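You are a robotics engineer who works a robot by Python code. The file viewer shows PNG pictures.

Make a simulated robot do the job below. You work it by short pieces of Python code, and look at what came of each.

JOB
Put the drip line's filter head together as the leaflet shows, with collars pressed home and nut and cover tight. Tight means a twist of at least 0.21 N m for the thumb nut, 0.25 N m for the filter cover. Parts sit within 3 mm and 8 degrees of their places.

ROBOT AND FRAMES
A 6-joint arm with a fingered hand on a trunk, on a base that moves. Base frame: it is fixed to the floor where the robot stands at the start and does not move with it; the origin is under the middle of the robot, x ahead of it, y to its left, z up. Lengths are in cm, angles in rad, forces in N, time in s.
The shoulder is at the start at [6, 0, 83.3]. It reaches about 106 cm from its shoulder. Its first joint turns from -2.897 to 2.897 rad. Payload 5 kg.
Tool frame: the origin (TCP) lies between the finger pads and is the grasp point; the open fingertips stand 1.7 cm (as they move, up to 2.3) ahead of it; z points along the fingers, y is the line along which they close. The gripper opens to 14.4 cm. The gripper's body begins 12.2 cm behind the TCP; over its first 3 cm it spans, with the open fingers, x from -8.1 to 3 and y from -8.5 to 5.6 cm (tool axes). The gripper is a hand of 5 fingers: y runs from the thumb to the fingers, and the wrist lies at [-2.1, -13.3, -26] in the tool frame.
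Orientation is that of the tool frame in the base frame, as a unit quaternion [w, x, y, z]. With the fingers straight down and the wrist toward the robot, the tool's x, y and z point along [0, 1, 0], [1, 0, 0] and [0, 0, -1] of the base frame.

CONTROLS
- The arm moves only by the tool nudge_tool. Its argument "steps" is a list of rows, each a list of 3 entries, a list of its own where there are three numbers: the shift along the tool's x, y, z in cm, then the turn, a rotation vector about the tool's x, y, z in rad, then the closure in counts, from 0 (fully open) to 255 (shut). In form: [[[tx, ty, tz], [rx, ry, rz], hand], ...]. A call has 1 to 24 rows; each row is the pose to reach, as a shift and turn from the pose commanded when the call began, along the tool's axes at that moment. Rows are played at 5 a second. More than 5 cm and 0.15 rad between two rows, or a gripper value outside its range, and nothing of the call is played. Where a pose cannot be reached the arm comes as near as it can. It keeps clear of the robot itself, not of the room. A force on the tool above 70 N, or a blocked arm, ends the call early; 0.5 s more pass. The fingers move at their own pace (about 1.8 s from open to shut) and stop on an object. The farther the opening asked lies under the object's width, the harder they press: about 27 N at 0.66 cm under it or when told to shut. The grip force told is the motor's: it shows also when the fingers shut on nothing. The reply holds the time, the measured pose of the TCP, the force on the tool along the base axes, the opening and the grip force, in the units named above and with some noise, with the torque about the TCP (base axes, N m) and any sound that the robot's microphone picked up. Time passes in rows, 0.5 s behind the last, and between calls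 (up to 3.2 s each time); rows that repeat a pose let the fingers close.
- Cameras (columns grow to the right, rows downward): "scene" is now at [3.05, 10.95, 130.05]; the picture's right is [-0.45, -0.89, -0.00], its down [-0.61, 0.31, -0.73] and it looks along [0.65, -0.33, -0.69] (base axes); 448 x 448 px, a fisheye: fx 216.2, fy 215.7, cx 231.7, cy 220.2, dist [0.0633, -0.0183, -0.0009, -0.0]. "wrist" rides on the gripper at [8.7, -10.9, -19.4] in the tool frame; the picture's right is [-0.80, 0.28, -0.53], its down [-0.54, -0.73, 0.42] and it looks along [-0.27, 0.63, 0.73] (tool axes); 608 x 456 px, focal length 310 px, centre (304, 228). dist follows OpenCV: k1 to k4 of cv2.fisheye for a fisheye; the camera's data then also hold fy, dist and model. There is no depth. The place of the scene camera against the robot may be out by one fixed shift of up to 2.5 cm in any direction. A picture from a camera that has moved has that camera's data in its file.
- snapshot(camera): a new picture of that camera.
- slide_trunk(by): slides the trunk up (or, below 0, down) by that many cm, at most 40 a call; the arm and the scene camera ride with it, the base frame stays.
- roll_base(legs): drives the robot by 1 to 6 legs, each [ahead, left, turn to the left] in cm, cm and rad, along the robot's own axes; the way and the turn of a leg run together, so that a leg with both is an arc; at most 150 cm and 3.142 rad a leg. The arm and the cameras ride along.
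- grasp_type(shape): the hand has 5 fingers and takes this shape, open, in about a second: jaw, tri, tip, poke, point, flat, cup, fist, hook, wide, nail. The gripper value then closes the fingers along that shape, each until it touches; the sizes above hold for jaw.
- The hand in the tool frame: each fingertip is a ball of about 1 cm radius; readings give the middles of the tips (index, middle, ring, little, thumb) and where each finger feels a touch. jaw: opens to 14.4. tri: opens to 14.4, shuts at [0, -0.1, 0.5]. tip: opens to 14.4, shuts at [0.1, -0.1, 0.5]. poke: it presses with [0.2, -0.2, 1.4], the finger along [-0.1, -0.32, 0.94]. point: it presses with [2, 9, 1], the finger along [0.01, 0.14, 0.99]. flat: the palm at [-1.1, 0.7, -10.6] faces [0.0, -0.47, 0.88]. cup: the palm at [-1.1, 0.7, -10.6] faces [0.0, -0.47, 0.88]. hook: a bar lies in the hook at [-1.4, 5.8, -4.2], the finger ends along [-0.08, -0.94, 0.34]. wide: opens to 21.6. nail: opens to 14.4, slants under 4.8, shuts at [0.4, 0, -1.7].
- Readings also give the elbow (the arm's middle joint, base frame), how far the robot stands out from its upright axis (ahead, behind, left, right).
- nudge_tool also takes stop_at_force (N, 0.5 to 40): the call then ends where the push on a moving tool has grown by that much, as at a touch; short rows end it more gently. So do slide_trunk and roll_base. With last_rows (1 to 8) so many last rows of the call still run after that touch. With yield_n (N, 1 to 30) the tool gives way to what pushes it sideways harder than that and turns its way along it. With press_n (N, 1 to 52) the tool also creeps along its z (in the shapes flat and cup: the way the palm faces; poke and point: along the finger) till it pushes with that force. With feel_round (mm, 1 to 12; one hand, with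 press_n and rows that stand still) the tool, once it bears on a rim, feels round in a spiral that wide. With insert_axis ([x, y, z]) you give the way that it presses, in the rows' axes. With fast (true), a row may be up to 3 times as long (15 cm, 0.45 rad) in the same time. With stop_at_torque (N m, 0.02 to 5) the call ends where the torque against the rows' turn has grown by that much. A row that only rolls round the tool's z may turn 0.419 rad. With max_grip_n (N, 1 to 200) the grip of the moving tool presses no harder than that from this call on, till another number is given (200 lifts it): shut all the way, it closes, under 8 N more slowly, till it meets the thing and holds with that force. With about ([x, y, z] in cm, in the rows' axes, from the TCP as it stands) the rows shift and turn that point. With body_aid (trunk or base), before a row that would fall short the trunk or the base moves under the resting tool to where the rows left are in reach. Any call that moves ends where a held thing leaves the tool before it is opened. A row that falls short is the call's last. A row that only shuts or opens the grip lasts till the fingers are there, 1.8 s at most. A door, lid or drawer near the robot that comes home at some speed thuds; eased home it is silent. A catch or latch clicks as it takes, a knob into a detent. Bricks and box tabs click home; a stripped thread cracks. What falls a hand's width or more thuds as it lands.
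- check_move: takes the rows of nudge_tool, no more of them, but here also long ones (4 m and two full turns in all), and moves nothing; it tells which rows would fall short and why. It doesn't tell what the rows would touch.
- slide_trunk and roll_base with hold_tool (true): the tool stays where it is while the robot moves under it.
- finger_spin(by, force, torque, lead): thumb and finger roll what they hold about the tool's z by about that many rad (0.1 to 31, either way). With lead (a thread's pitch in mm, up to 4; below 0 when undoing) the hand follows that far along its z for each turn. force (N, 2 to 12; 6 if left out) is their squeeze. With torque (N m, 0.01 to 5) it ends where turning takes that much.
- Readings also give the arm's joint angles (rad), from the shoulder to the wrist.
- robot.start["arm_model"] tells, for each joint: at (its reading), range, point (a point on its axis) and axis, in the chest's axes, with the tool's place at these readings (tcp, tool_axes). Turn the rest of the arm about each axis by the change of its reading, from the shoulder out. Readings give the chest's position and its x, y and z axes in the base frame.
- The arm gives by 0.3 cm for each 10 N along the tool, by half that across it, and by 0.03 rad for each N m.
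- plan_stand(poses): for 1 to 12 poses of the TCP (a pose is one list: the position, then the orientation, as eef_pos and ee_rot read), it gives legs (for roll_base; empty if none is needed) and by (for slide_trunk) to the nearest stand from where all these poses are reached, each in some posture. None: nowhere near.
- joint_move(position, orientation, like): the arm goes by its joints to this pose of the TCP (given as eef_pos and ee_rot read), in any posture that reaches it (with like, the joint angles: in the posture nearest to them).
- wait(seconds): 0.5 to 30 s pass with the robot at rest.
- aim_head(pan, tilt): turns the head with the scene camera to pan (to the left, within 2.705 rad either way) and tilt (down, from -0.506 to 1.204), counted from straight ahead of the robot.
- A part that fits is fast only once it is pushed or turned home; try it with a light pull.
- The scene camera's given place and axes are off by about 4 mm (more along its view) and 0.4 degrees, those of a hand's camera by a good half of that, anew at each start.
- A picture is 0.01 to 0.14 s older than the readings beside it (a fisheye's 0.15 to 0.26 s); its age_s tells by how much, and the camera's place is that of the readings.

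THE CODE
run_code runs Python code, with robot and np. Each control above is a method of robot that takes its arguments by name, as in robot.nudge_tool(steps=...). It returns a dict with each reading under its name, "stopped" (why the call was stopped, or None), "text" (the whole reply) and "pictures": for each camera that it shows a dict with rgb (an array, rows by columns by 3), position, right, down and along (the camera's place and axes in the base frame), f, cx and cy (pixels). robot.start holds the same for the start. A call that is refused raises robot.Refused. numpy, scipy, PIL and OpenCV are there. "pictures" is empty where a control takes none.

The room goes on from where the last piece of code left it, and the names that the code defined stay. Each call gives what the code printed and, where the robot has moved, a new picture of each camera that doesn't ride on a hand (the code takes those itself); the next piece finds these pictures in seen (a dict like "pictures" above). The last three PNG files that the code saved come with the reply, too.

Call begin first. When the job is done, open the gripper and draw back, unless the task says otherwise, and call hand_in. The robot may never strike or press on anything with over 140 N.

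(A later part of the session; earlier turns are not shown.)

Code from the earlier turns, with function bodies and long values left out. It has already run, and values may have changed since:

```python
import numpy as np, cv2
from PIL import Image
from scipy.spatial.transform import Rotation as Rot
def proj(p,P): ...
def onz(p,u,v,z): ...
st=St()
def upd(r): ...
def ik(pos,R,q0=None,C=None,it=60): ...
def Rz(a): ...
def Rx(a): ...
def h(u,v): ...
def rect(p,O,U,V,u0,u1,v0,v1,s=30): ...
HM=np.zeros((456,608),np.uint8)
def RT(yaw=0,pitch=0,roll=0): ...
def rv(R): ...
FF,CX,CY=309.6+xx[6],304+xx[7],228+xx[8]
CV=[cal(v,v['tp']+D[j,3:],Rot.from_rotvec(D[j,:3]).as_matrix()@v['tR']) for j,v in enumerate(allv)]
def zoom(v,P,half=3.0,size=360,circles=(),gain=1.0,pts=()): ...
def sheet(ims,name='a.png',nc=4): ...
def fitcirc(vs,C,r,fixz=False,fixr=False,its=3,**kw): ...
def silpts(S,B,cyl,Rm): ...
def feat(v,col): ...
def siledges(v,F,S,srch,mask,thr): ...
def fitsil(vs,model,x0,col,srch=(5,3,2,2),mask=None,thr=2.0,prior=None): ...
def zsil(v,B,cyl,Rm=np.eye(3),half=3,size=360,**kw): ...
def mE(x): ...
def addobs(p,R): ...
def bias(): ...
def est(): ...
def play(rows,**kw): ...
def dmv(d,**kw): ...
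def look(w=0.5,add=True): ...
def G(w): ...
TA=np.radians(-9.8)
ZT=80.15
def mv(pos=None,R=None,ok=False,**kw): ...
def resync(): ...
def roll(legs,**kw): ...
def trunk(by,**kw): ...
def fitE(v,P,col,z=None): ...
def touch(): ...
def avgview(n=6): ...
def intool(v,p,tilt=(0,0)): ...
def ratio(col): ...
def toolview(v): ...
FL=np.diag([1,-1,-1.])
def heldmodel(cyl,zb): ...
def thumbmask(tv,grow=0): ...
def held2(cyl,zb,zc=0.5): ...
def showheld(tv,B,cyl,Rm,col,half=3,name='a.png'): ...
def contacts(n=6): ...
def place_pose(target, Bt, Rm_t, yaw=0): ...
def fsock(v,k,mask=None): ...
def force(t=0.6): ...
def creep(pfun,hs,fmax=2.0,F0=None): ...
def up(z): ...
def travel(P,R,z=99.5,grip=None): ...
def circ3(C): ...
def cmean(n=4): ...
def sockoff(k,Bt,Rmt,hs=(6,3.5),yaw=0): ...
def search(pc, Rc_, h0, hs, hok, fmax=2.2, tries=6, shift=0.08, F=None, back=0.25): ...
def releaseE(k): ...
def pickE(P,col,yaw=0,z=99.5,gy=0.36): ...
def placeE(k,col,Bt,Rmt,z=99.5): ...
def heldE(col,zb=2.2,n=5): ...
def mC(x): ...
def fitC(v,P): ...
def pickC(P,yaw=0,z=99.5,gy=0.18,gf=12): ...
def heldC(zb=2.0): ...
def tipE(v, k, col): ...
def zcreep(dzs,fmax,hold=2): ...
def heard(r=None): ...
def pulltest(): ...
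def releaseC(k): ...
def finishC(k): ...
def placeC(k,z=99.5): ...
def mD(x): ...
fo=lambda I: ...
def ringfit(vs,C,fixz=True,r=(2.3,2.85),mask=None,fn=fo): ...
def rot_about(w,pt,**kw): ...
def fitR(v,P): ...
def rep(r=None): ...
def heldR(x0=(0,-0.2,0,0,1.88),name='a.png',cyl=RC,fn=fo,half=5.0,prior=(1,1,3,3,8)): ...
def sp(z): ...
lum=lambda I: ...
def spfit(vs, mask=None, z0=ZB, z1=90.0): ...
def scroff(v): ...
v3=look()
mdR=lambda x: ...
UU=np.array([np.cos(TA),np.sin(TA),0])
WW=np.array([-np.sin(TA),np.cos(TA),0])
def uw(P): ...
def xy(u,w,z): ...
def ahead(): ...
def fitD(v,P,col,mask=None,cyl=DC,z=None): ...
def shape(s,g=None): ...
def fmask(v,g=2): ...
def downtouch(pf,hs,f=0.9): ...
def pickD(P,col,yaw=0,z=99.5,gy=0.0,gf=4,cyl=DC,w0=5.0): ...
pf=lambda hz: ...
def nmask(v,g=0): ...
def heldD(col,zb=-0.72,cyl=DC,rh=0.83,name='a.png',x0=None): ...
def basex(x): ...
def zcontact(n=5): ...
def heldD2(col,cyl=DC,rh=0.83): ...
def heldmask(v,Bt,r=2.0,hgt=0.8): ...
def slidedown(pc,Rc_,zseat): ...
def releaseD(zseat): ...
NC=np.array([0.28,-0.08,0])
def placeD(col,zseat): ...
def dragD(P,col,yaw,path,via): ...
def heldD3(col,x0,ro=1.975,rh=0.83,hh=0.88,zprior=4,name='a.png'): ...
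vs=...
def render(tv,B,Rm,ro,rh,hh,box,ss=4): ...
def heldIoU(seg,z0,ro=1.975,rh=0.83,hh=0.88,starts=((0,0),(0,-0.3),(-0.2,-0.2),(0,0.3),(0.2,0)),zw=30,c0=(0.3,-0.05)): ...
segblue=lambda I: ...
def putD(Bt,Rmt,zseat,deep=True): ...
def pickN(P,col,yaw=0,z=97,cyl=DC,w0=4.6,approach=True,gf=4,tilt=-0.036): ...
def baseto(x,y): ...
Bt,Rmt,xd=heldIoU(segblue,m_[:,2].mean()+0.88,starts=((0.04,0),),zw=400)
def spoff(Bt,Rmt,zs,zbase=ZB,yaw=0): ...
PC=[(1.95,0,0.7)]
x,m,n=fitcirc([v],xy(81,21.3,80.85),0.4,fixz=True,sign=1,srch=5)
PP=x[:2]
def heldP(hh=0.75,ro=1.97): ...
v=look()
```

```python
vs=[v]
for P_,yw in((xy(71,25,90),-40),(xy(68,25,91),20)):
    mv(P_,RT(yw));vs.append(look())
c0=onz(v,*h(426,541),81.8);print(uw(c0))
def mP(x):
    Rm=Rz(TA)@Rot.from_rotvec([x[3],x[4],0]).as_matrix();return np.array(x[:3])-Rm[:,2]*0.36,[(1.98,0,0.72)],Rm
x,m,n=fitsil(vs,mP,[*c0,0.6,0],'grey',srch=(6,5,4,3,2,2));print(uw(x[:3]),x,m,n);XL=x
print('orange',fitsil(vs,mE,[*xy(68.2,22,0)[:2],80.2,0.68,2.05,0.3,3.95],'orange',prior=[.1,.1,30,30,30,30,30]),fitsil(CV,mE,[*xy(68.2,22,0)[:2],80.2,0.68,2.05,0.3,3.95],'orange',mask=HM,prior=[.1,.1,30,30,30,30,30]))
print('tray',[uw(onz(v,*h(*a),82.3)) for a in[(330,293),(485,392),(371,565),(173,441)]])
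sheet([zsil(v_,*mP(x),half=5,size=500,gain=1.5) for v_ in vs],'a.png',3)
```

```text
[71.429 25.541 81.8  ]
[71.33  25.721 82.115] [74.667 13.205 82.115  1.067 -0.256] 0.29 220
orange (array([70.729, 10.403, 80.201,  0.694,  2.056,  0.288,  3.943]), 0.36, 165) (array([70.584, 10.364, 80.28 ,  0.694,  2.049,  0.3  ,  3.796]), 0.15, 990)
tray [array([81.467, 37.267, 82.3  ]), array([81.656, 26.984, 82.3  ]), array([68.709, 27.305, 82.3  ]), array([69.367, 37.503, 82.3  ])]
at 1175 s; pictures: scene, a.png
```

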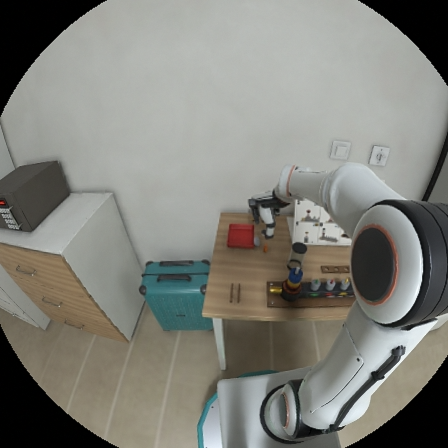

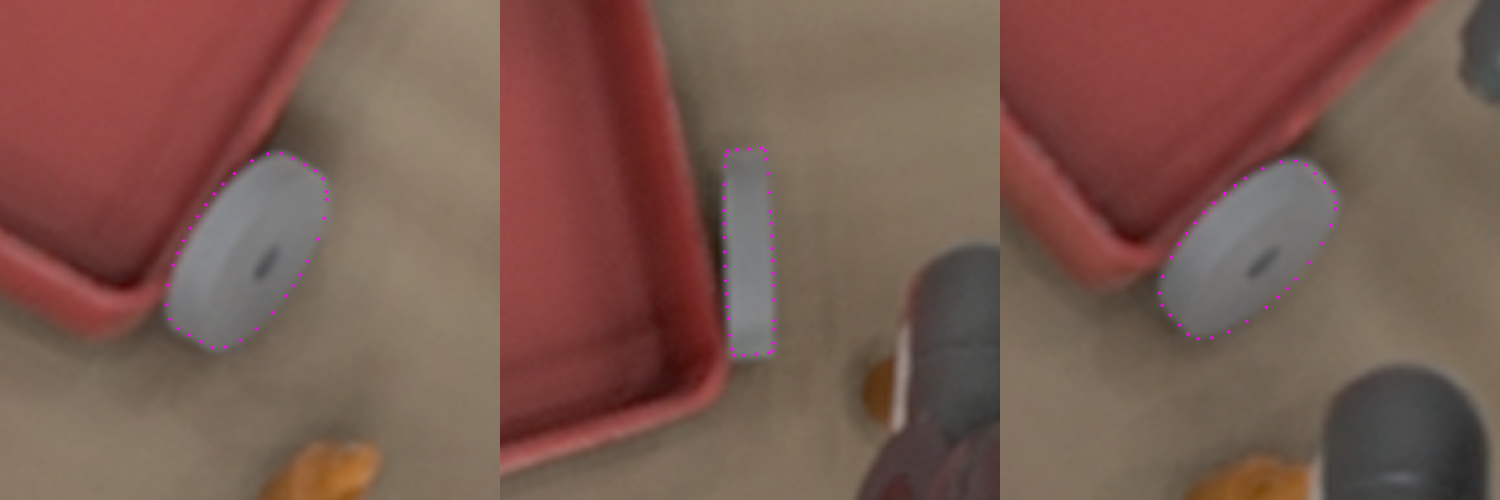

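```python
up(93);mv(xy(68,27,93),RT(-60));shape('tip',G(2.6))
R=RT(-103.5);PT_=xy(71.45,26.25,0)
print(ik(PT_+[0,0,83.8],R))
mv(PT_+[0,0,91],R);mv(PT_+[0,0,86.5],R,step=1);v=look()
x,m,n=fitsil([v]+vs,mP,XL,'grey',srch=(3,2,2));print(uw(x[:3]),x,m,n,st.r['fingertips'])
Image.fromarray(v['rgb']).resize((1216,912)).save('a.png');sheet([zsil(v,*mP(x),half=5,size=600,gain=1.5)],'b.png',1)
```

```text
(array([-0.195,  0.716,  0.   ,  1.181, -1.184,  2.003,  1.578]), 0.007391497313082185)
[71.295 25.726 82.208] [74.633 13.216 82.208  1.086 -0.276] 0.35 259 [[0.12, 2.28, 0.48], [-1.18, -0.46, -6.67], [-3.51, -0.98, -7.86], [-5.22, -1.1, -8.88], [0.01, -2.45, 0.4]]
at 1186 s; pictures: scene, a.png, b.png
```

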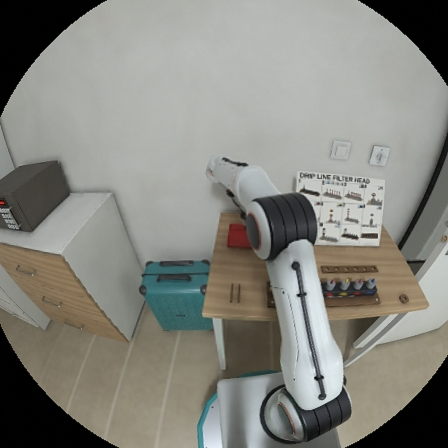

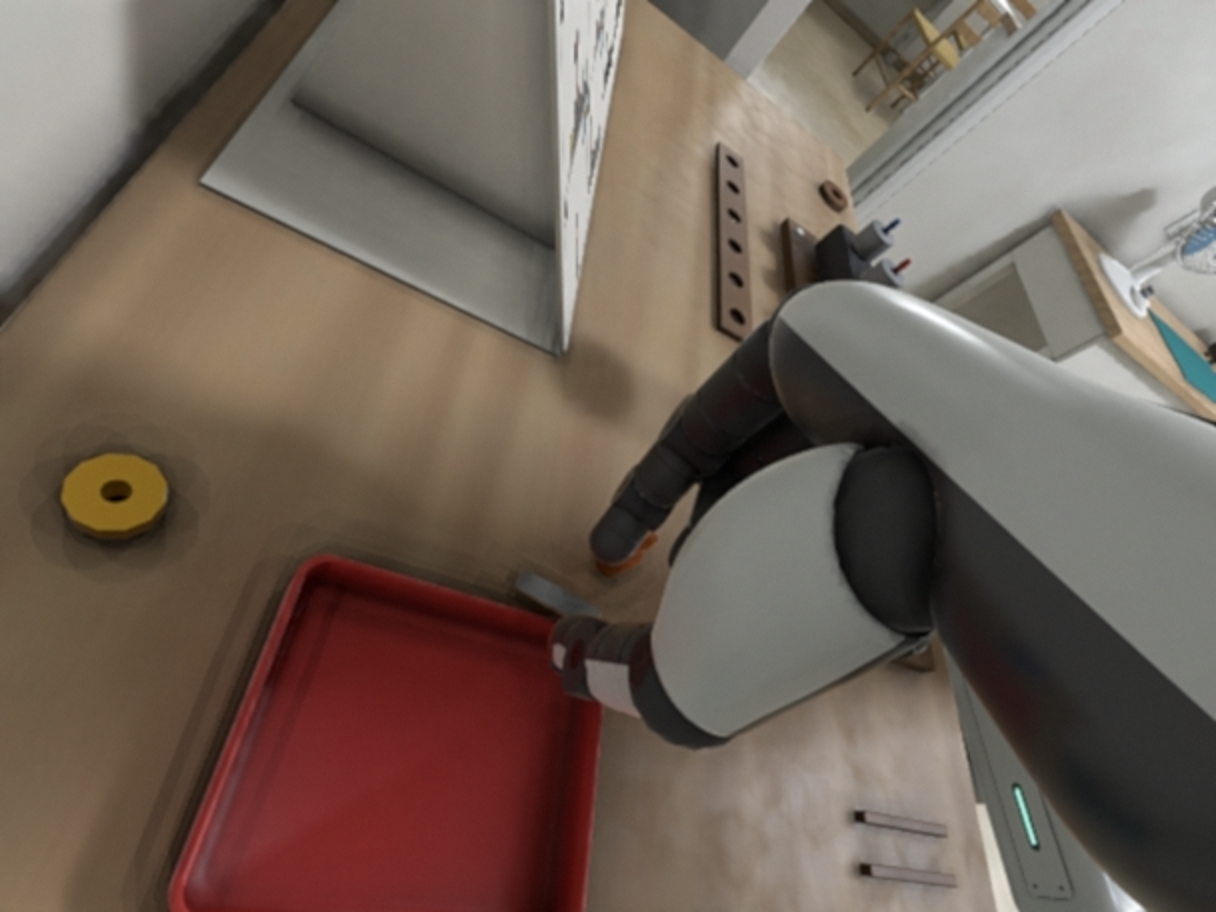

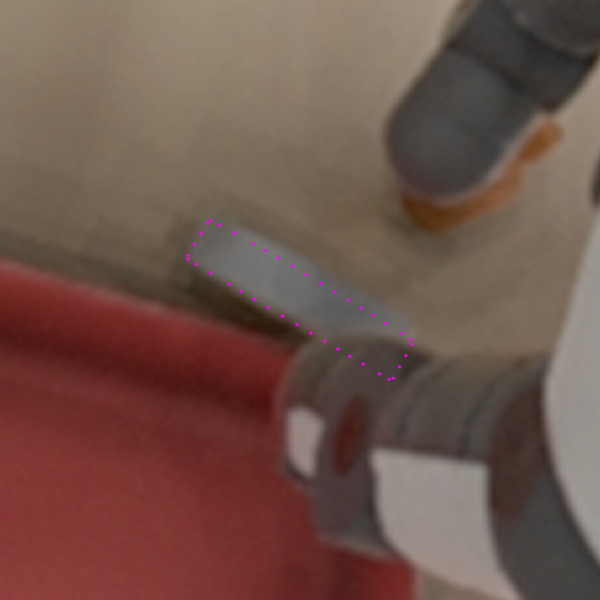

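```python
PT_=xy(71.4,26.15,0)
hz=downtouch(lambda hz:(PT_+[0,0,hz],R),[85,84.4,84.1,83.9,83.75,83.65],f=0.7)
play([[[0,0,0],[0,0,0],255]]*3,max_grip_n=6);rep();v1=look()
for dz in(0.3,1.0):
    r=dmv([0,0,dz],quiet=True,hold=3,step=0.2);rep()
    if r['stopped']: break
v2=look();sheet([zoom(v_,PT_+[0,0,83],5,600,gain=1.5) for v_ in(v1,v2)],'b.png',2)
```

```text
no touch
83.67 w 0.77 gf 6.0 [0.21, 0.16, 0.24] [[0.23, 1.02, 0.39], [-1.2, -0.45, -7.96], [-0.03, -1.52, 0.39]] [[-0.02, 0.25, 0.62], None, [0.24, -0.62, 0.39]] None
83.97 w 0.77 gf 6.1 [-0.27, -0.12, 0.17] [[0.23, 1.02, 0.39], [-1.19, -0.34, -8.3], [-0.03, -1.39, 0.31]] [[0.08, 0.3, 0.61], None, [0.1, -0.45, 0.29]] None
84.96 w 0.77 gf 6.1 [0.21, 0.08, -0.12] [[0.23, 1.02, 0.39], [-1.19, -0.34, -8.3], [-0.03, -1.39, 0.31]] [[0.13, 0.29, 0.56], None, [0.14, -0.52, 0.21]] None
at 1198 s; pictures: scene, b.png
```

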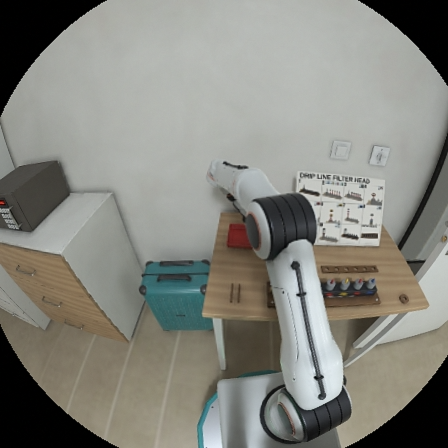

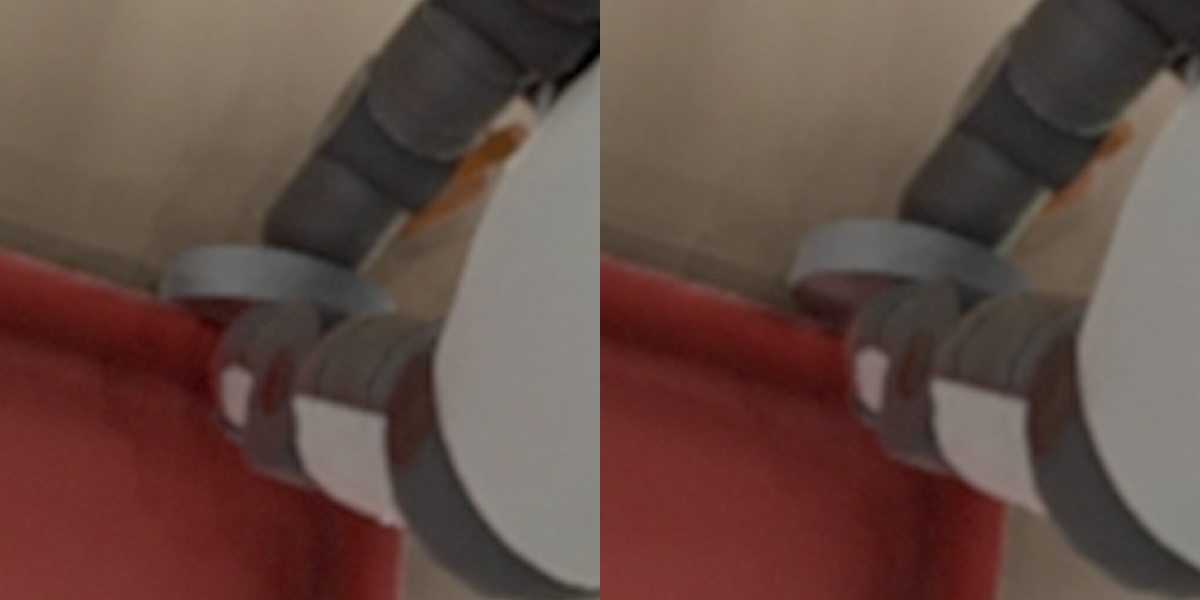

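```python
mv(PT_+[0,0,87],step=1);mv(xy(61,30,87),step=1.2);mv(xy(60,31,86),RT(0),step=1,rstep=0.08);rep()
R=RT(0,-30);mv(xy(59,31,85.5),R,rstep=0.05);rep();v0=look()
hz=downtouch(lambda hz:(xy(59,31,hz),R),[84.6,84.2,83.9,83.7,83.55,83.4,83.25,83.1,82.95,82.8],f=0.6)
v1=look();play([[[0,0,0],[0,0,0],G(1.6)]]*3);v2=look()
mv(xy(56,31,hz),step=0.3,stop_at_force=4);mv(xy(55,31,hz+5),step=1);print(heard());mv(xy(58,31,88),RT(0),grip=G(3));v3=look()
sheet([zoom(v_,xy(59.5,31,81.5),5,450,gain=1.3) for v_ in(v0,v1,v2,v3)],'b.png',4)
```

```text
86.01 w 0.57 gf 6.0 None [[0.23, 1.14, 0.65], [-1.2, -0.31, -8.37], [0.03, -1.35, 0.26]] [[0.11, 0.46, 0.53], None, [0.16, -0.4, 0.38]] None
SHORT 0.20598681460351312 0.08281394755515817 time: 1209.6
eef_pos: [63.53, 20.51, 85.51]
ee_rot: [0.167, 0.748, 0.628, 0.139]
ft_force: [0.1, 0.0, -0.6]
ft_torque: [-0.01, 0.01, -0.04]
gripper_width: 0.57
grasp_force: 6.1
shape: tip
fingertips: [[0.23, 1.14, 0.65], [-1.2, -0.31, -8.37], [-3.61, -0.59, -9.37], [-5.33, -0.8, -10.08], [0.06, -1.44, 0.41]]
touch: [[0.05, 0.31, 0.55], -, -, -, [0.09, -0.42, 0.39]]
joint angles: [-0.304, -0.173, 0.0, 2.559, -2.272, 0.578, 2.272]
elbow: [10.99, 13.29, 130.61]
out of reach, approached as far as the arm can: row 11 (row 11: joint 3 at its end (1 is at the shoulder); short by 0.3 cm and 0.087 rad)
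joints allow a turn about the tool's z of: [3.142, 0.0]
trunk travel left (down, up): [-36.2, 22.8]
robot x, y, heading: [6.95, 13.79, -0.001]
stands out: [59.6, 31.9, 31.9, 31.9]
chest position: [7.0, 13.97, 95.27]
chest axes: [[1.0, -0.0024, -0.0004], [0.0024, 1.0, -0.0006], [0.0004, 0.0006, 1.0]]
head pan, tilt: [-0.098, 0.651]
t 1209.6 pos [63.53, 20.51, 85.51] rot [0.167, 0.748, 0.628, 0.139] F [0.1, 0.0, -0.6] T [-0.01, 0.01, -0.04] w 0.57 gf 6.1 q [-0.304, -0.173, 0.0, 2.559, -2.272, 0.578, 2.272] stop short
Traceback (most recent call last):
  File "code103", line 3, in <module>
    R=RT(0,-30);mv(xy(59,31,85.5),R,rstep=0.05);rep();v0=look()
                ~~^^^^^^^^^^^^^^^^^^^^^^^^^^^^^
  File "code24", line 7, in mv
    if r['stopped'] and not ok: raise RuntimeError('stopped: '+r['text'])
                                ^^^^^^^^^^^^^^^^^^^^^^^^^^^^^^^^^^^^^^^^^
RuntimeError: stopped: time: 1209.6
eef_pos: [63.53, 20.51, 85.51]
ee_rot: [0.167, 0.748, 0.628, 0.139]
ft_force: [0.1, 0.0, -0.6]
ft_torque: [-0.01, 0.01, -0.04]
gripper_width: 0.57
grasp_force: 6.1
shape: tip
fingertips: [[0.23, 1.14, 0.65], [-1.2, -0.31, -8.37], [-3.61, -0.59, -9.37], [-5.33, -0.8, -10.08], [0.06, -1.44, 0.41]]
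touch: [[0.05, 0.31, 0.55], -, -, -, [0.09, -0.42, 0.39]]
joint angles: [-0.304, -0.173, 0.0, 2.559, -2.272, 0.578, 2.272]
elbow: [10.99, 13.29, 130.61]
out of reach, approached as far as the arm can: row 11 (row 11: joint 3 at its end (1 is at the shoulder); short by 0.3 cm and 0.087 rad)
joints allow a turn about the tool's z of: [3.142, 0.0]
trunk travel left (down, up): [-36.2, 22.8]
robot x, y, heading: [6.95, 13.79, -0.001]
stands out: [59.6, 31.9, 31.9, 31.9]
chest position: [7.0, 13.97, 95.27]
chest axes: [[1.0, -0.0024, -0.0004], [0.0024, 1.0, -0.0006], [0.0004, 0.0006, 1.0]]
head pan, tilt: [-0.098, 0.651]
at 1210 s; pictures: scene
```

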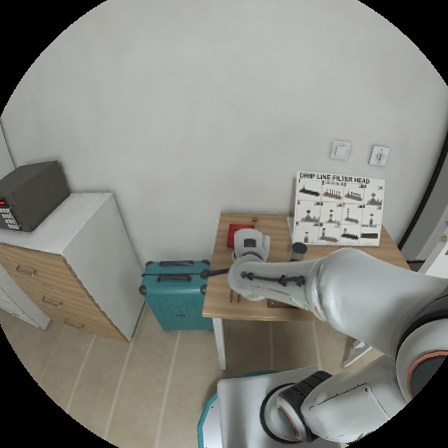

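```python
baseto(-4,14);rep();print(st.r['joint angles'])
R=RT(0,-27);mv(xy(59,31,85.5),R,rstep=0.05);rep();v0=look()
hz=downtouch(lambda hz:(xy(59,31,hz),R),[84.6,84.2,83.9,83.7,83.55,83.4,83.25,83.1,82.95,82.8],f=0.6)
v1=look();play([[[0,0,0],[0,0,0],G(1.6)]]*3);v2=look()
mv(xy(56,31,hz),step=0.3,stop_at_force=4);mv(xy(55.5,31,hz+5),step=1);print(heard());mv(xy(58,31,88),RT(0),grip=G(3));v3=look()
sheet([zoom(v_,xy(59.5,31,81.5),5,450,gain=1.3) for v_ in(v0,v1,v2,v3)],'b.png',4)
```

```text
[-3.64, 14.32, -0.001] None [63.75, 20.58, 85.63]
85.63 w 0.57 gf 5.5 None [[0.23, 1.14, 0.65], [-1.2, -0.31, -8.37], [0.06, -1.44, 0.41]] [[0.08, 0.25, 0.62], None, [0.16, -0.41, 0.45]] None
[-0.215, 0.108, 0.0, 2.257, -2.36, 0.508, 2.335]
85.5 w 0.57 gf 5.6 None [[0.23, 1.14, 0.65], [-1.2, -0.31, -8.37], [0.06, -1.44, 0.41]] [[0.04, 0.31, 0.59], None, [0.1, -0.5, 0.33]] None
touch at 83.4 [-0.4   0.15  1.51] [[0.07, 0.34, 0.57], None, None, None, [0.16, -0.43, 0.41]]
[]
at 1230 s; pictures: scene, b.png
```

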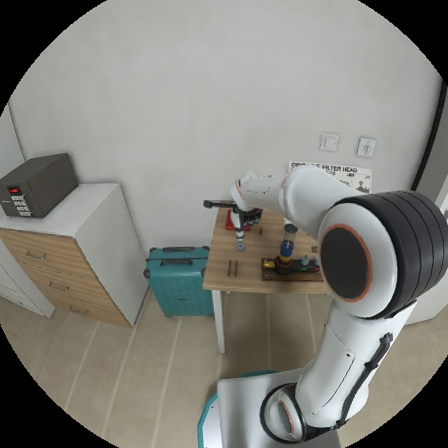

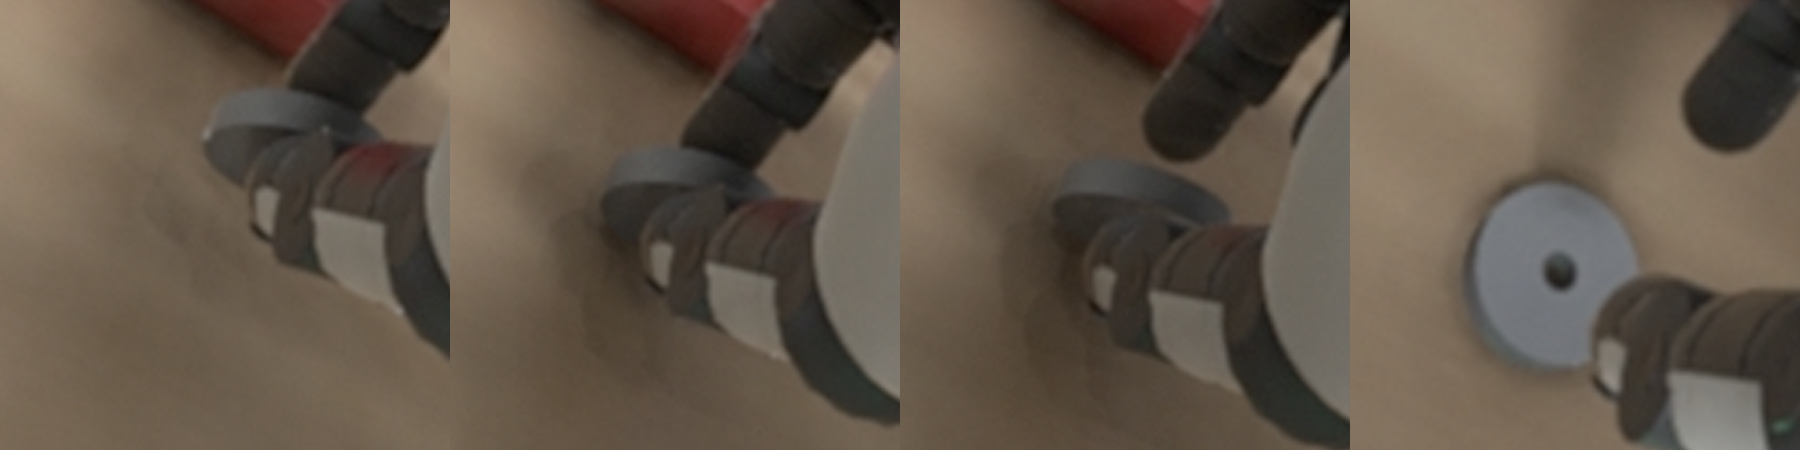

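```python
shape('tri',G(2.8));R=RT(0)
PC=[(1.98,0,0.68)];P=np.r_[onz(v3,*(proj(v3,xy(59.5,31,81.5))+np.array([-16,45])*(10*FF/((xy(59.5,31,81.5)-v3['position'])@v3['along']))/450),80.82)[:2],ZT];print(uw(P))
def holeP(v,P,z=80.83): 
    x,m,n=fitcirc([v],np.r_[P[:2],z],0.41,fixz=True,sign=1,srch=4);print('hole',x,round(m,2),fitD(v,x[:2],'grey',fmask(v),PC));return x[:2]
P[:2]=holeP(v3,P)
pf=lambda hz:(P+[0,0,hz]+0.15*R[:,1],R)
for hz in(5,3):
    mv(*pf(hz),step=1);v=look();P[:2]=holeP(v,P)
hz=downtouch(pf,[2.6,2.35,2.25,2.17,2.1,2.03,1.96,1.9,1.83],f=0.9)
for w in(2.3,1.9,1.5,1.1):
    r=play([[[0,0,0],[0,0,0],G(w)]]*4,max_grip_n=6);rep()
    if r['grasp_force']>5: break
r=play([[[0,0,0],[0,0,0],G(0.6)]]*4);rep()
for dz in(0.04,0.05,0.06,0.1,0.3,0.6):
    r=dmv([0,0,dz],quiet=True,hold=4,step=0.2);rep()
    if r['stopped'] or r['grasp_force']<1: break
v1=look();sheet([zsil(v1,P+[0,0,1.05],PC,half=4,size=700,gain=1.6)],'a.png',1)
```

```text
[58.703 30.72  80.15 ]
hole [63.049 20.248 80.83   0.41 ] 0.06 (array([63.057, 20.246]), 0.24, 71)
hole [63.116 20.148 80.83   0.408] 0.06 (array([63.101, 20.189]), 0.38, 68)
hole [63.052 20.22  80.83   0.415] 0.08 (array([63.056, 20.241]), 0.28, 68)
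touch at 1.96 [0.23 0.11 1.27] [None, None, None, None, [-0.08, -2.11, 1.45]]
82.11 w 2.23 gf 0.0 [0.09, 0.07, 2.25] [[1.18, 2.23, 0.48], [-1.28, 2.11, 0.63], [0.0, -2.28, 0.44]] [None, None, [0.04, -2.24, 1.41]] None
82.11 w 2.15 gf 6.3 [-0.47, -0.07, 3.1] [[1.07, 1.71, 0.52], [-1.2, 2.14, 0.51], [0.02, -1.88, 0.29]] [[1.04, 1.48, 1.4], [-0.61, 1.68, 1.59], [-0.08, -1.97, 1.49]] None
82.11 w 2.15 gf 5.5 [-0.61, -0.05, 2.88] [[1.07, 1.71, 0.52], [-1.2, 2.14, 0.51], [0.02, -1.88, 0.29]] [[0.98, 1.44, 1.38], [-0.6, 1.72, 1.65], [-0.14, -1.97, 1.54]] None
82.15 w 2.15 gf 5.6 [-0.4, -0.15, 3.22] [[1.07, 1.71, 0.52], [-1.2, 2.14, 0.51], [0.02, -1.88, 0.29]] [[0.98, 1.37, 1.36], [-0.64, 1.7, 1.61], [-0.16, -2.09, 1.53]] None
82.2 w 2.15 gf 5.9 [-0.3, -0.11, 0.76] [[1.07, 1.71, 0.52], [-1.2, 2.14, 0.51], [0.05, -1.89, 0.29]] [None, [-0.59, 1.77, 1.57], [-0.21, -2.02, 1.49]] None
82.25 w 2.15 gf 6.0 [-0.03, 0.04, 0.55] [[1.07, 1.71, 0.52], [-1.2, 2.14, 0.51], [0.05, -1.89, 0.29]] [None, [-0.64, 1.75, 1.56], [-0.18, -2.06, 1.53]] None
82.35 w 1.92 gf 2.8 [0.24, -0.09, -0.01] [[1.22, 1.81, 0.58], [-1.12, 2.03, 0.4], [0.04, -1.94, 0.35]] [None, [-0.58, 1.56, 1.59], [-0.14, -2.18, 1.54]] None
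82.65 w 1.92 gf 3.0 [0.07, -0.24, -0.07] [[1.22, 1.81, 0.58], [-1.12, 2.03, 0.4], [0.04, -1.94, 0.35]] [None, [-0.57, 1.6, 1.54], [-0.22, -2.2, 1.57]] None
t 1254.5 pos [63.21, 20.24, 83.09] rot [0.001, 0.765, 0.644, 0.0] F [-0.3, 0.0, -0.4] T [-0.03, 0.01, 0.0] w 1.0 gf 3.4 q [-0.131, 0.222, 0.0, 1.939, -0.597, 0.456, 0.578] stop stopped in row 5: the held thing left the tool; the commanded pose is now the measured one
83.09 w 1.0 gf 3.4 [0.03, -0.14, -0.52] [[1.16, 1.42, 0.58], [-1.19, 1.54, 0.64], [0.0, -1.73, 0.42]] None stopped in row 5: the held thing left the tool; the commanded pose is now the measured one
at 1255 s; pictures: scene, a.png
```

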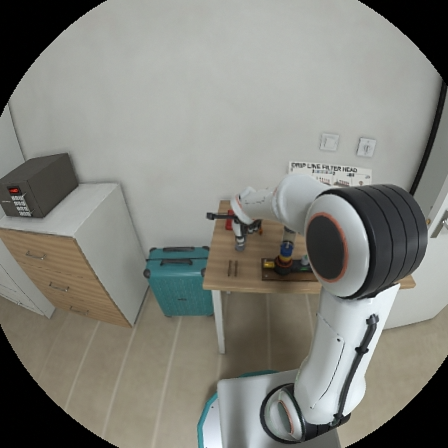

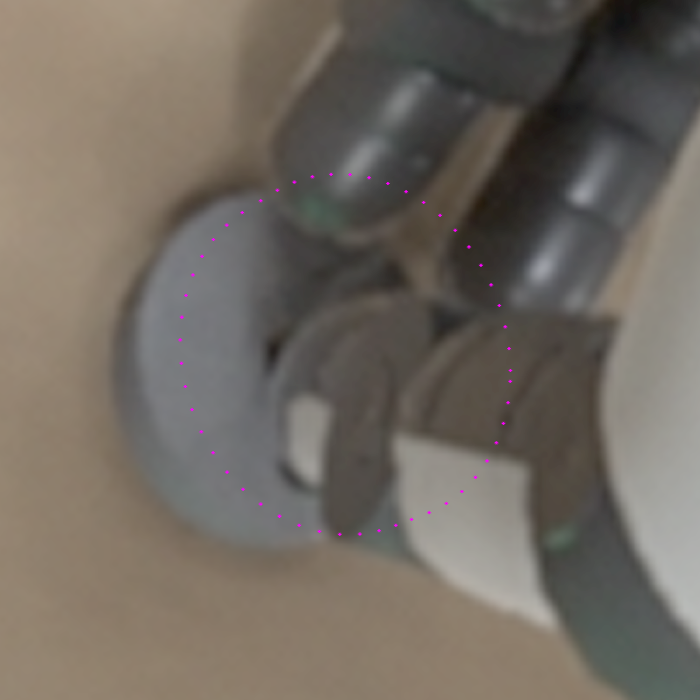

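```python
st.grip=G(1.0);mv(est()[0]+[0,0,4],step=1.5);shape('nail',G(4.6));play([[[0,0,0],[0,0,0],G(4.6)]]*6)
mv(xy(52,27,89),RT(0));va=look();mv(xy(55,25,89),RT(-50));vb=look()
O=xy(40,36,80.55)
ims=[rect(v_,O,UU,-WW,0,24,0,12,50) for v_ in(va,vb)]
for im in ims:
    for i in range(0,24,2): cv2.putText(im,str(40+i),(i*50,14),0,0.45,(255,255,0),1);cv2.line(im,(i*50,16),(i*50,26),(255,255,0),1)
    for j in range(2,12,2): cv2.putText(im,str(36-j),(12,j*50+5),0,0.45,(255,255,0),1);cv2.line(im,(0,j*50),(10,j*50),(255,255,0),1)
Image.fromarray(np.vstack(ims)).save('a.png')
```

```text
at 1264 s; pictures: scene, a.png
```

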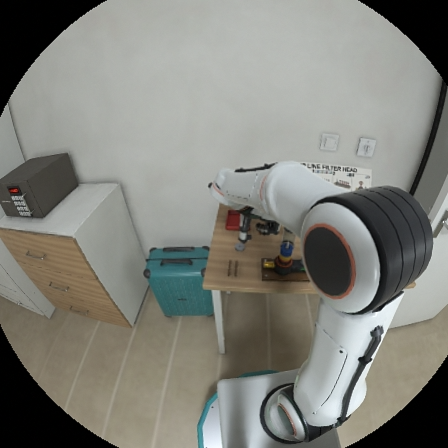

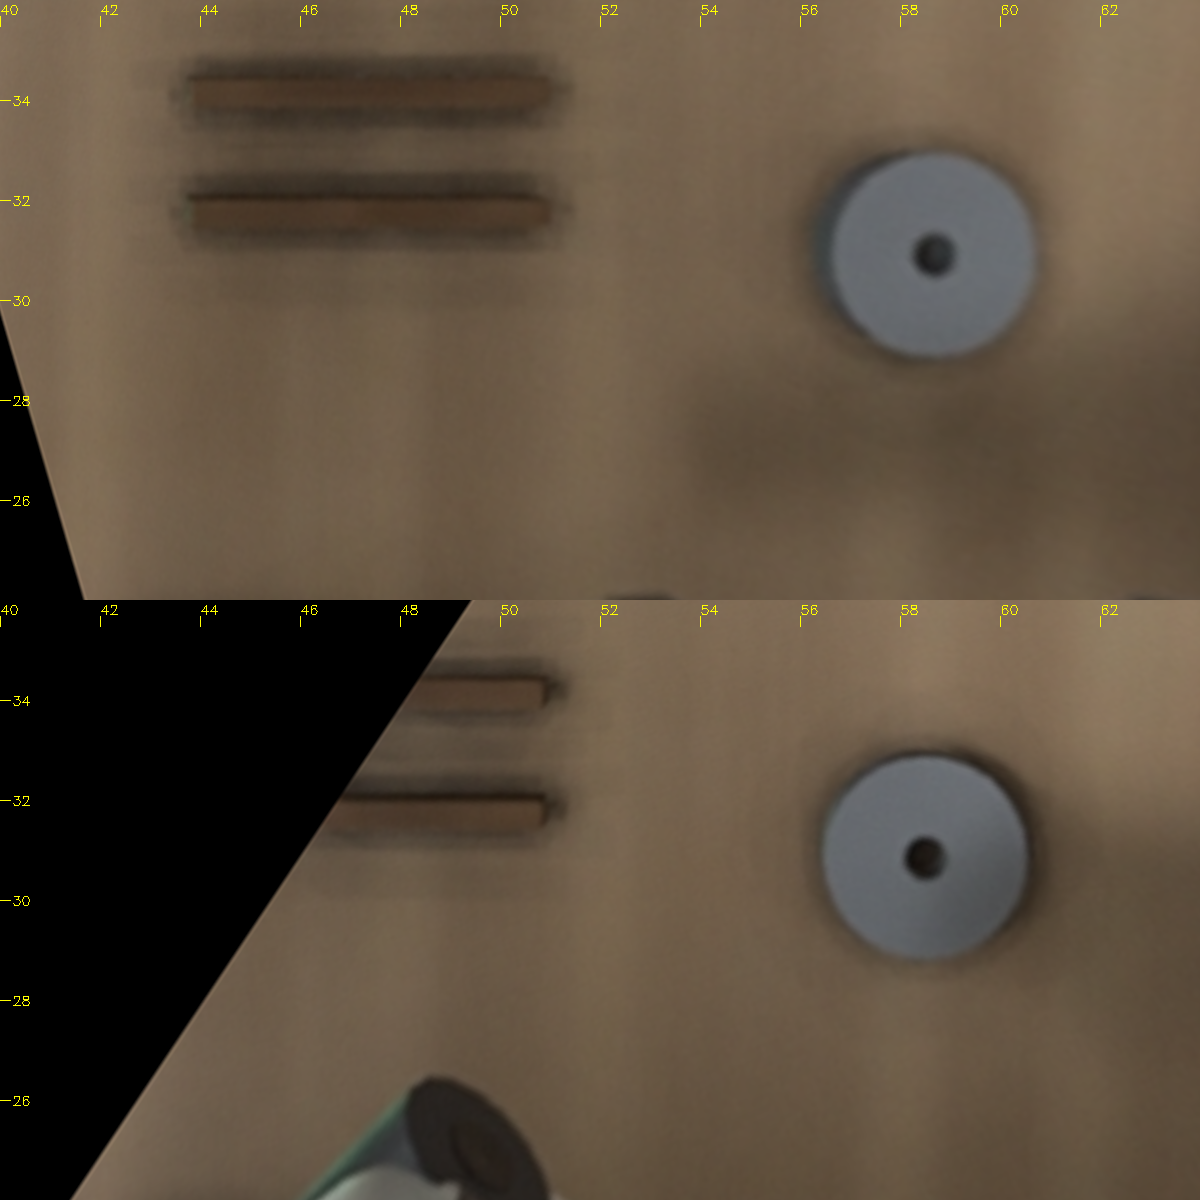

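```python
P=xy(58.45,30.87,ZT);R=RT(-90)
print(ik(P+[0,0,-0.8],R),ik(xy(48,32.9,80),R))
mv(P+[0,0,8],R)
pickN(P,'grey',yaw=-90,cyl=PC,approach=False,gf=3,tilt=-0.025)
B,Rm,top=heldP(hh=0.7)
pc,Rc_=place_pose(xy(48.3,32.92,0),B,FL,yaw=-90)
mv(pc+[0,0,81.6],Rc_,step=1.2);rep();v1=look()
hz=downtouch(lambda hz:(pc+[0,0,hz],Rc_),[81.1,80.9,80.75,80.65,80.55,80.45,80.35],f=0.6)
play([[[0,0,0],[0,0,0],G(4.6)]]*3);mv(est()[0]+[0,0,6],step=1.5);v2=look()
sheet([zoom(v_,xy(48.3,32.92,81),5,600,gain=1.3) for v_ in(v1,v2)],'b.png',2)
```

```text
(array([-0.315,  0.688,  0.   ,  1.341, -1.113,  1.769,  1.671]), 0.00018480430166340064) (array([-0.434,  0.47 ,  0.   ,  1.673, -1.046,  1.71 ,  1.846]), 0.0001550547130666554)
[62.886 20.487] 0.15 55
[62.913 20.499] 0.16 69
touch at -0.88 [0.75 0.32 1.8 ] [[0.72, 2.8, -0.53], None, None, None, [0.01, -3.06, -0.68]]
79.28 w 3.66 gf 2.9 [-0.11, -0.08, 2.01] [[0.27, 2.84, -1.65], [-1.14, -0.52, -7.34], [0.24, -3.07, -1.79]] [[0.52, 2.02, -1.14], None, [0.29, -2.39, -1.23]] None
79.56 w 3.51 gf 2.7 [0.14, 0.29, -0.26] [[0.28, 2.69, -1.55], [-1.25, -0.55, -7.6], [0.26, -2.93, -1.84]] [[0.36, 1.95, -1.32], None, [0.26, -1.94, -1.47]] None
81.06 w 3.51 gf 3.0 [-0.09, 0.03, -0.27] [[0.28, 2.69, -1.55], [-1.25, -0.55, -7.6], [0.26, -2.93, -1.84]] [[0.35, 2.0, -1.29], None, [0.33, -2.03, -1.46]] None
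contacts [ 0.418  1.984 -1.34   0.296 -1.998 -1.404]
noise 4.013919338916263
outline [ 0.395 -0.049  0.002 -0.029  1.995] 0.09 78 top [ 0.415 -0.047 -1.372] hole [ 0.375 -0.012 -1.372  0.415] 0.07307881046836898
80.94 w 3.49 gf 2.3 None [[0.28, 2.69, -1.55], [-1.25, -0.55, -7.6], [0.36, -2.85, -1.8]] [[0.42, 2.05, -1.3], None, [0.31, -2.04, -1.35]] None
touch at 80.75 [0.55 0.25 2.97] [[0.55, 1.84, -1.39], None, None, None, [0.32, -2.05, -1.37]]
at 1295 s; pictures: scene, a.png, b.png
```

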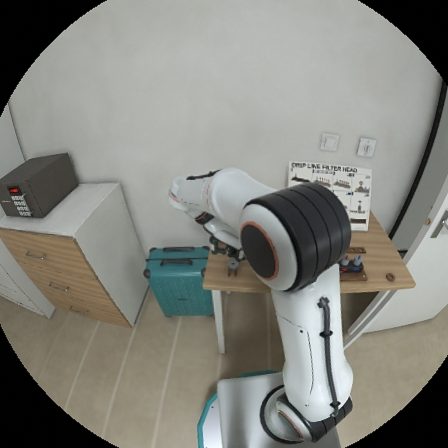

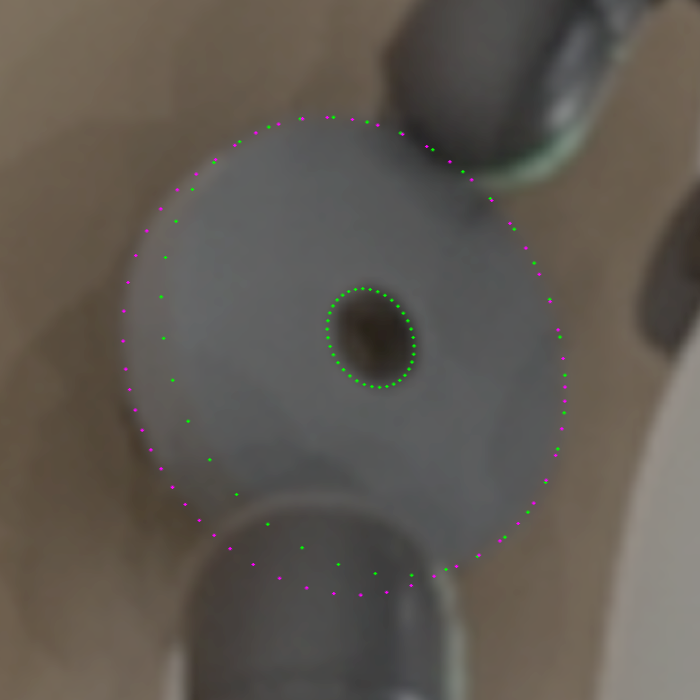

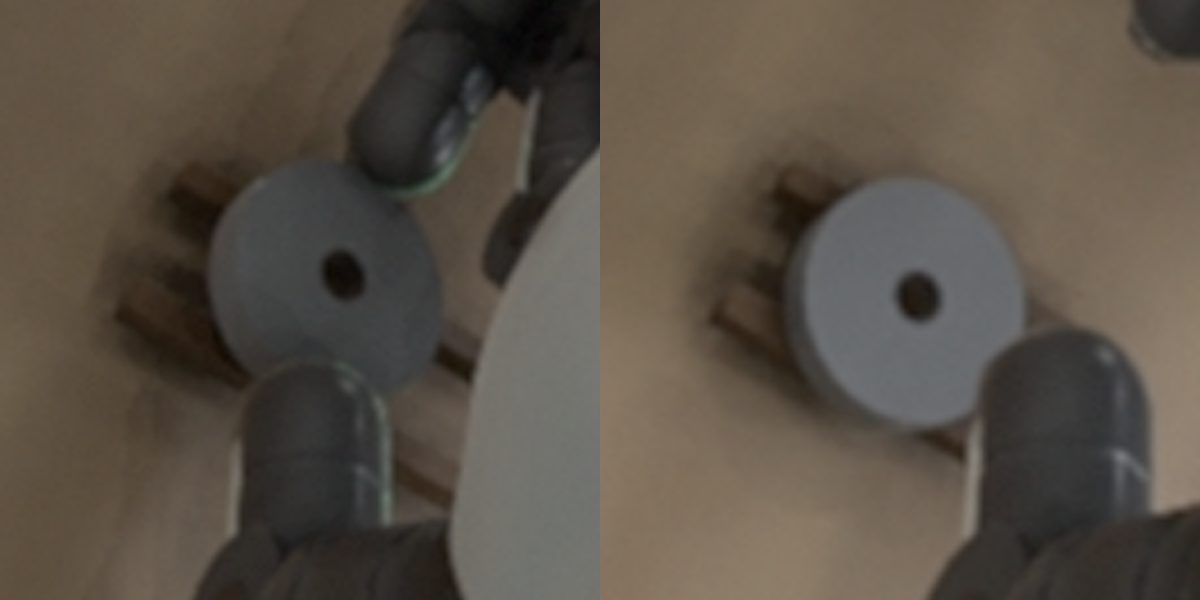

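```python
mv(xy(48.3,32.9,87),RT(-45));v3=look();mv(xy(48.3,32.9,85),RT(-90));v4=look()
x,m,n=fitcirc([v2,v3,v4],xy(48.3,32.92,81.5),0.41,sign=1,srch=3);print(x,m,n,uw(x[:2]));ZP=x[2]
P=np.r_[x[:2],ZT];R=RT(-90)@Rx(-0.03);pf=lambda hz:(P+[0,0,hz]-R@(NC+[0,0,-1.7])+[0,0,1.7],R)
mv(*pf(1.2),step=1);v=look();y,m,n=fitcirc([v],np.r_[P[:2],ZP],0.41,fixz=True,sign=1,srch=3);print(y);P[:2]=y[:2]
hz=downtouch(pf,[0.3,-0.2,-0.5,-0.62,-0.72,-0.8,-0.88,-0.96],f=0.8);assert hz<-0.55
mv(*pf(hz+0.1));v=look();y,m,n=fitcirc([v],np.r_[P[:2],ZP],0.41,fixz=True,sign=1,srch=3);t0_=v['R'].T@(y[:3]-v['p']);print('top in tool',t0_)
play([[[0,0,0],[0,0,0],255]]*3,max_grip_n=5);rep()
for dz in(0.3,0.7):
    r=dmv([0,0,dz],quiet=True,hold=3,step=0.2);rep()
def holeT(zt):
    tv=toolview(avgview(3));y,m2,n2=fitcirc([tv],np.r_[0.3,-0.05,zt],0.41,fixz=True,sign=1,srch=4);return y[:3],tv
a,tv=holeT(t0_[2]);upd(robot.wait(seconds=8));b,tv=holeT(t0_[2]);print(a,b);rep()
md=lambda x:(b-Rot.from_rotvec([x[0],x[1],0]).as_matrix()@FL[:,2]*0.7,[(1.995,0,0.7)],Rot.from_rotvec([x[0],x[1],0]).as_matrix()@FL)
tv['mask']=nmask(tv);x,m,n=fitsil([tv],md,[0.03,0],'grey',prior=(5,5),srch=(3,2,2));print(x,m,n)
sheet([zsil(tv,*md(x),half=3,size=600,gain=1.6)],'a.png',1)
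```

```text
[53.18  24.338 81.689  0.404] 0.0829659226327492 98 [48.262 33.035  0.   ]
[53.226 24.356 81.689  0.412]
touch at -0.88 [-0.46 -0.07  2.97] [[0.68, 2.73, -0.49], None, None, None, [0.12, -3.19, -0.78]]
top in tool [ 0.285 -0.104 -2.326]
79.38 w 3.55 gf 5.2 [0.05, -0.05, 0.7] [[0.23, 2.75, -1.57], [-1.19, -0.46, -7.9], [0.32, -2.82, -1.81]] [[0.41, 1.98, -1.67], None, [0.08, -1.95, -1.77]] None
79.68 w 3.53 gf 4.8 [-0.12, 0.29, 0.28] [[0.23, 2.75, -1.57], [-1.22, -0.44, -8.15], [0.32, -2.82, -1.81]] [[0.41, 2.03, -1.56], None, [0.07, -2.02, -1.73]] None
80.37 w 3.53 gf 5.0 [-0.24, -0.24, -0.01] [[0.23, 2.75, -1.57], [-1.22, -0.44, -8.15], [0.32, -2.82, -1.81]] [[0.43, 2.01, -1.62], None, [0.11, -2.03, -1.78]] None
noise 2.3344574454781983
noise 2.3591456343845016
[ 0.299 -0.027 -2.326] [ 0.299 -0.027 -2.326]
80.36 w 3.53 gf 4.9 [-0.04, -0.07, -0.03] [[0.23, 2.75, -1.57], [-1.22, -0.44, -8.15], [0.32, -2.82, -1.81]] [[0.44, 1.97, -1.7], None, [0.1, -1.99, -1.79]] None
[0.065 0.038] 0.47 76
at 1324 s; pictures: scene, a.png
```

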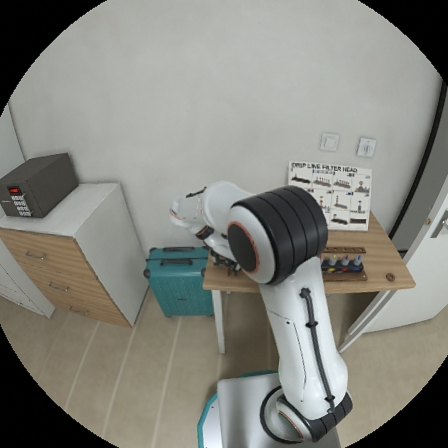

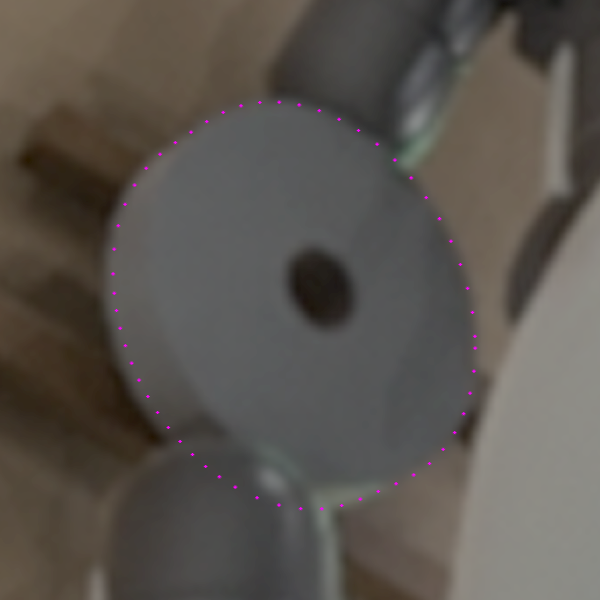

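```python
ZTP=-2.3
mv(xy(50,31,86),step=1.5);mv(xy(54,27,96.5),RT(0),step=2,rstep=0.08);rep()
top,tv=holeT(ZTP);print(top)
Rmt=Rot.from_rotvec([0.035,0.0,0]).as_matrix()@FL;Bt=top-Rmt[:,2]*0.78
vs=[]
for d in([-1.0,-3.0,97.5],[0,0,99.5],[0,0,98.4]):
    mv(*place_pose(sp(0)+d,Bt,Rmt),step=1.5);v=avgview(3);vs.append(v);print(scroff(v))
sheet([zoom(v,sp(93.8),1.8,500,gain=1.3,circles=[(sp(94.4),0.36),(sp(92.0),0.83)]) for v in vs],'b.png',3)
```

```text
96.51 w 3.53 gf 5.1 None [[0.23, 2.75, -1.57], [-1.22, -0.44, -8.15], [0.32, -2.82, -1.81]] [[0.4, 2.08, -1.54], None, [0.09, -1.99, -1.78]] None
noise 1.2427780802721071
[ 0.295 -0.003 -2.3  ]
noise 3.020297220193836
[array([0.039, 0.099]), array([0.11 , 0.086])]
noise 2.991560870135566
[array([0.161, 0.112]), array([0.165, 0.14 ])]
noise 3.738470821208485
[array([0.108, 0.091]), array([0.219, 0.077])]
at 1336 s; pictures: scene, b.png
```

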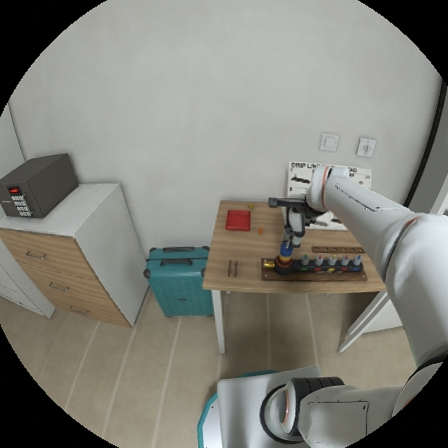

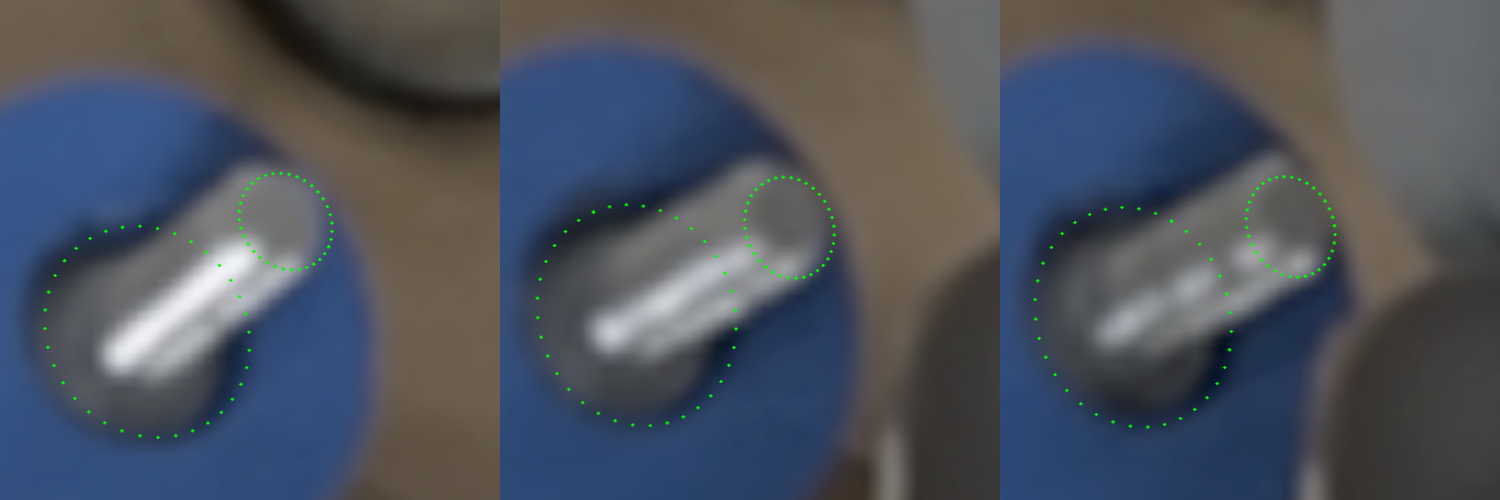

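```python
off=np.array([0.07,0.06,0])
pc,Rc_=place_pose(sp(94.4)+off,Bt,Rmt)
mv(pc+[0,0,0.6],Rc_,step=0.8)
o,hz=search(pc,Rc_,0,[0.25,0.1,-0.02,-0.14,-0.26,-0.4,-0.6,-0.85],-0.9,tries=5,fmax=1.7,shift=0.06)
v=look();rep();sheet([zoom(v,sp(94),3.5,600,gain=1.5)],'b.png',1)
```

```text
0.25 [ 0.21  0.14 -0.57] 3.53 4.8 []
0.1 [ 0.69 -0.19 -0.11] 3.53 4.6 []
-0.02 [-0.47  0.07 -0.2 ] 3.53 5.1 []
-0.14 [ 1.03 -0.23 -0.22] 3.53 5.9 []
-0.26 [ 0.35 -0.24 -0.66] 3.53 5.2 []
-0.4 [0.12 0.06 0.12] 3.51 5.2 []
-0.6 [-0.18  0.   -0.03] 3.5 4.8 []
-0.85 [ 0.56 -0.26 -0.02] 3.45 4.8 []
92.02 w 3.46 gf 5.0 [0.3, -0.03, 0.03] [[0.36, 2.7, -1.59], [-1.22, -0.44, -8.15], [0.27, -3.01, -1.71]] [[0.44, 2.01, -1.58], None, [0.05, -1.94, -1.78]] None
at 1345 s; pictures: scene, b.png
```

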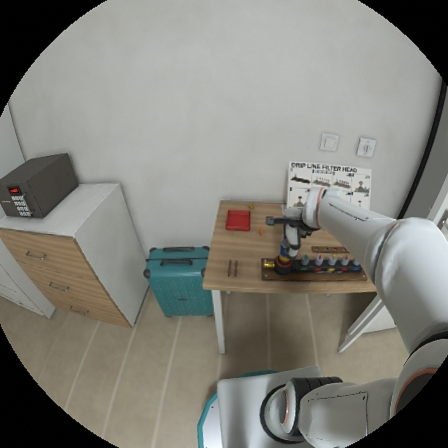

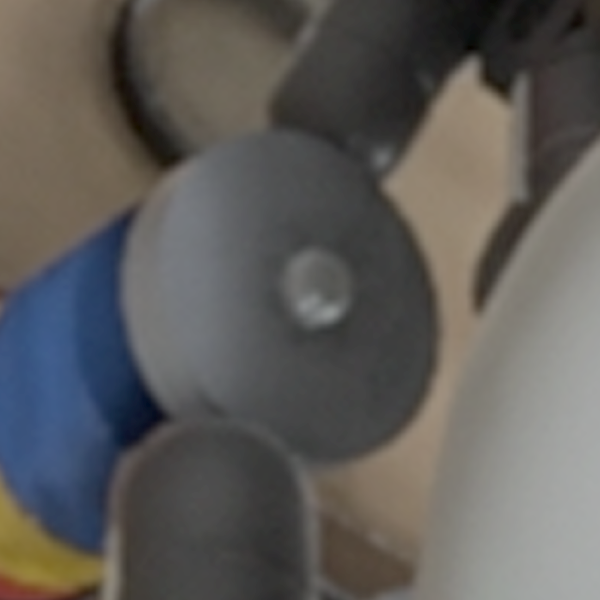

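```python
hz,F=creep(lambda hz:(pc+o+[0,0,hz],Rc_),[-1.2,-1.6,-1.95,-2.15,-2.27,-2.38,-2.48,-2.58],fmax=2.0)
play([[[0,0,0],[0,0,0],G(4.6)]]*3);print(heard());mv(np.r_[est()[0][:2],97],step=1.5)
mv(xy(45,6,97),RT(30));v1=avgview(3);mv(xy(48,2,92),RT(60));v2=avgview(3)
sheet([zoom(v_,sp(90),6.5,700,gain=1.4,circles=[(sp(92.0),1.98),(sp(92.8),1.98),(sp(94.4),0.36)]) for v_ in(v1,v2)],'b.png',2)
```

```text
-1.2 [-0.04 -0.16 -0.28] 3.46 5.1 []
-1.6 [-0.2   0.34  0.03] 3.46 4.6 []
-1.95 [ 0.32  0.1  -0.38] 3.46 5.2 []
-2.15 [-0.62  0.14  1.03] 3.5 4.6 []
-2.27 [-1.    0.59  2.99] 3.51 4.7 []
[]
noise 6.495124643529497
noise 1.0851750024529738
at 1357 s; pictures: scene, b.png
```

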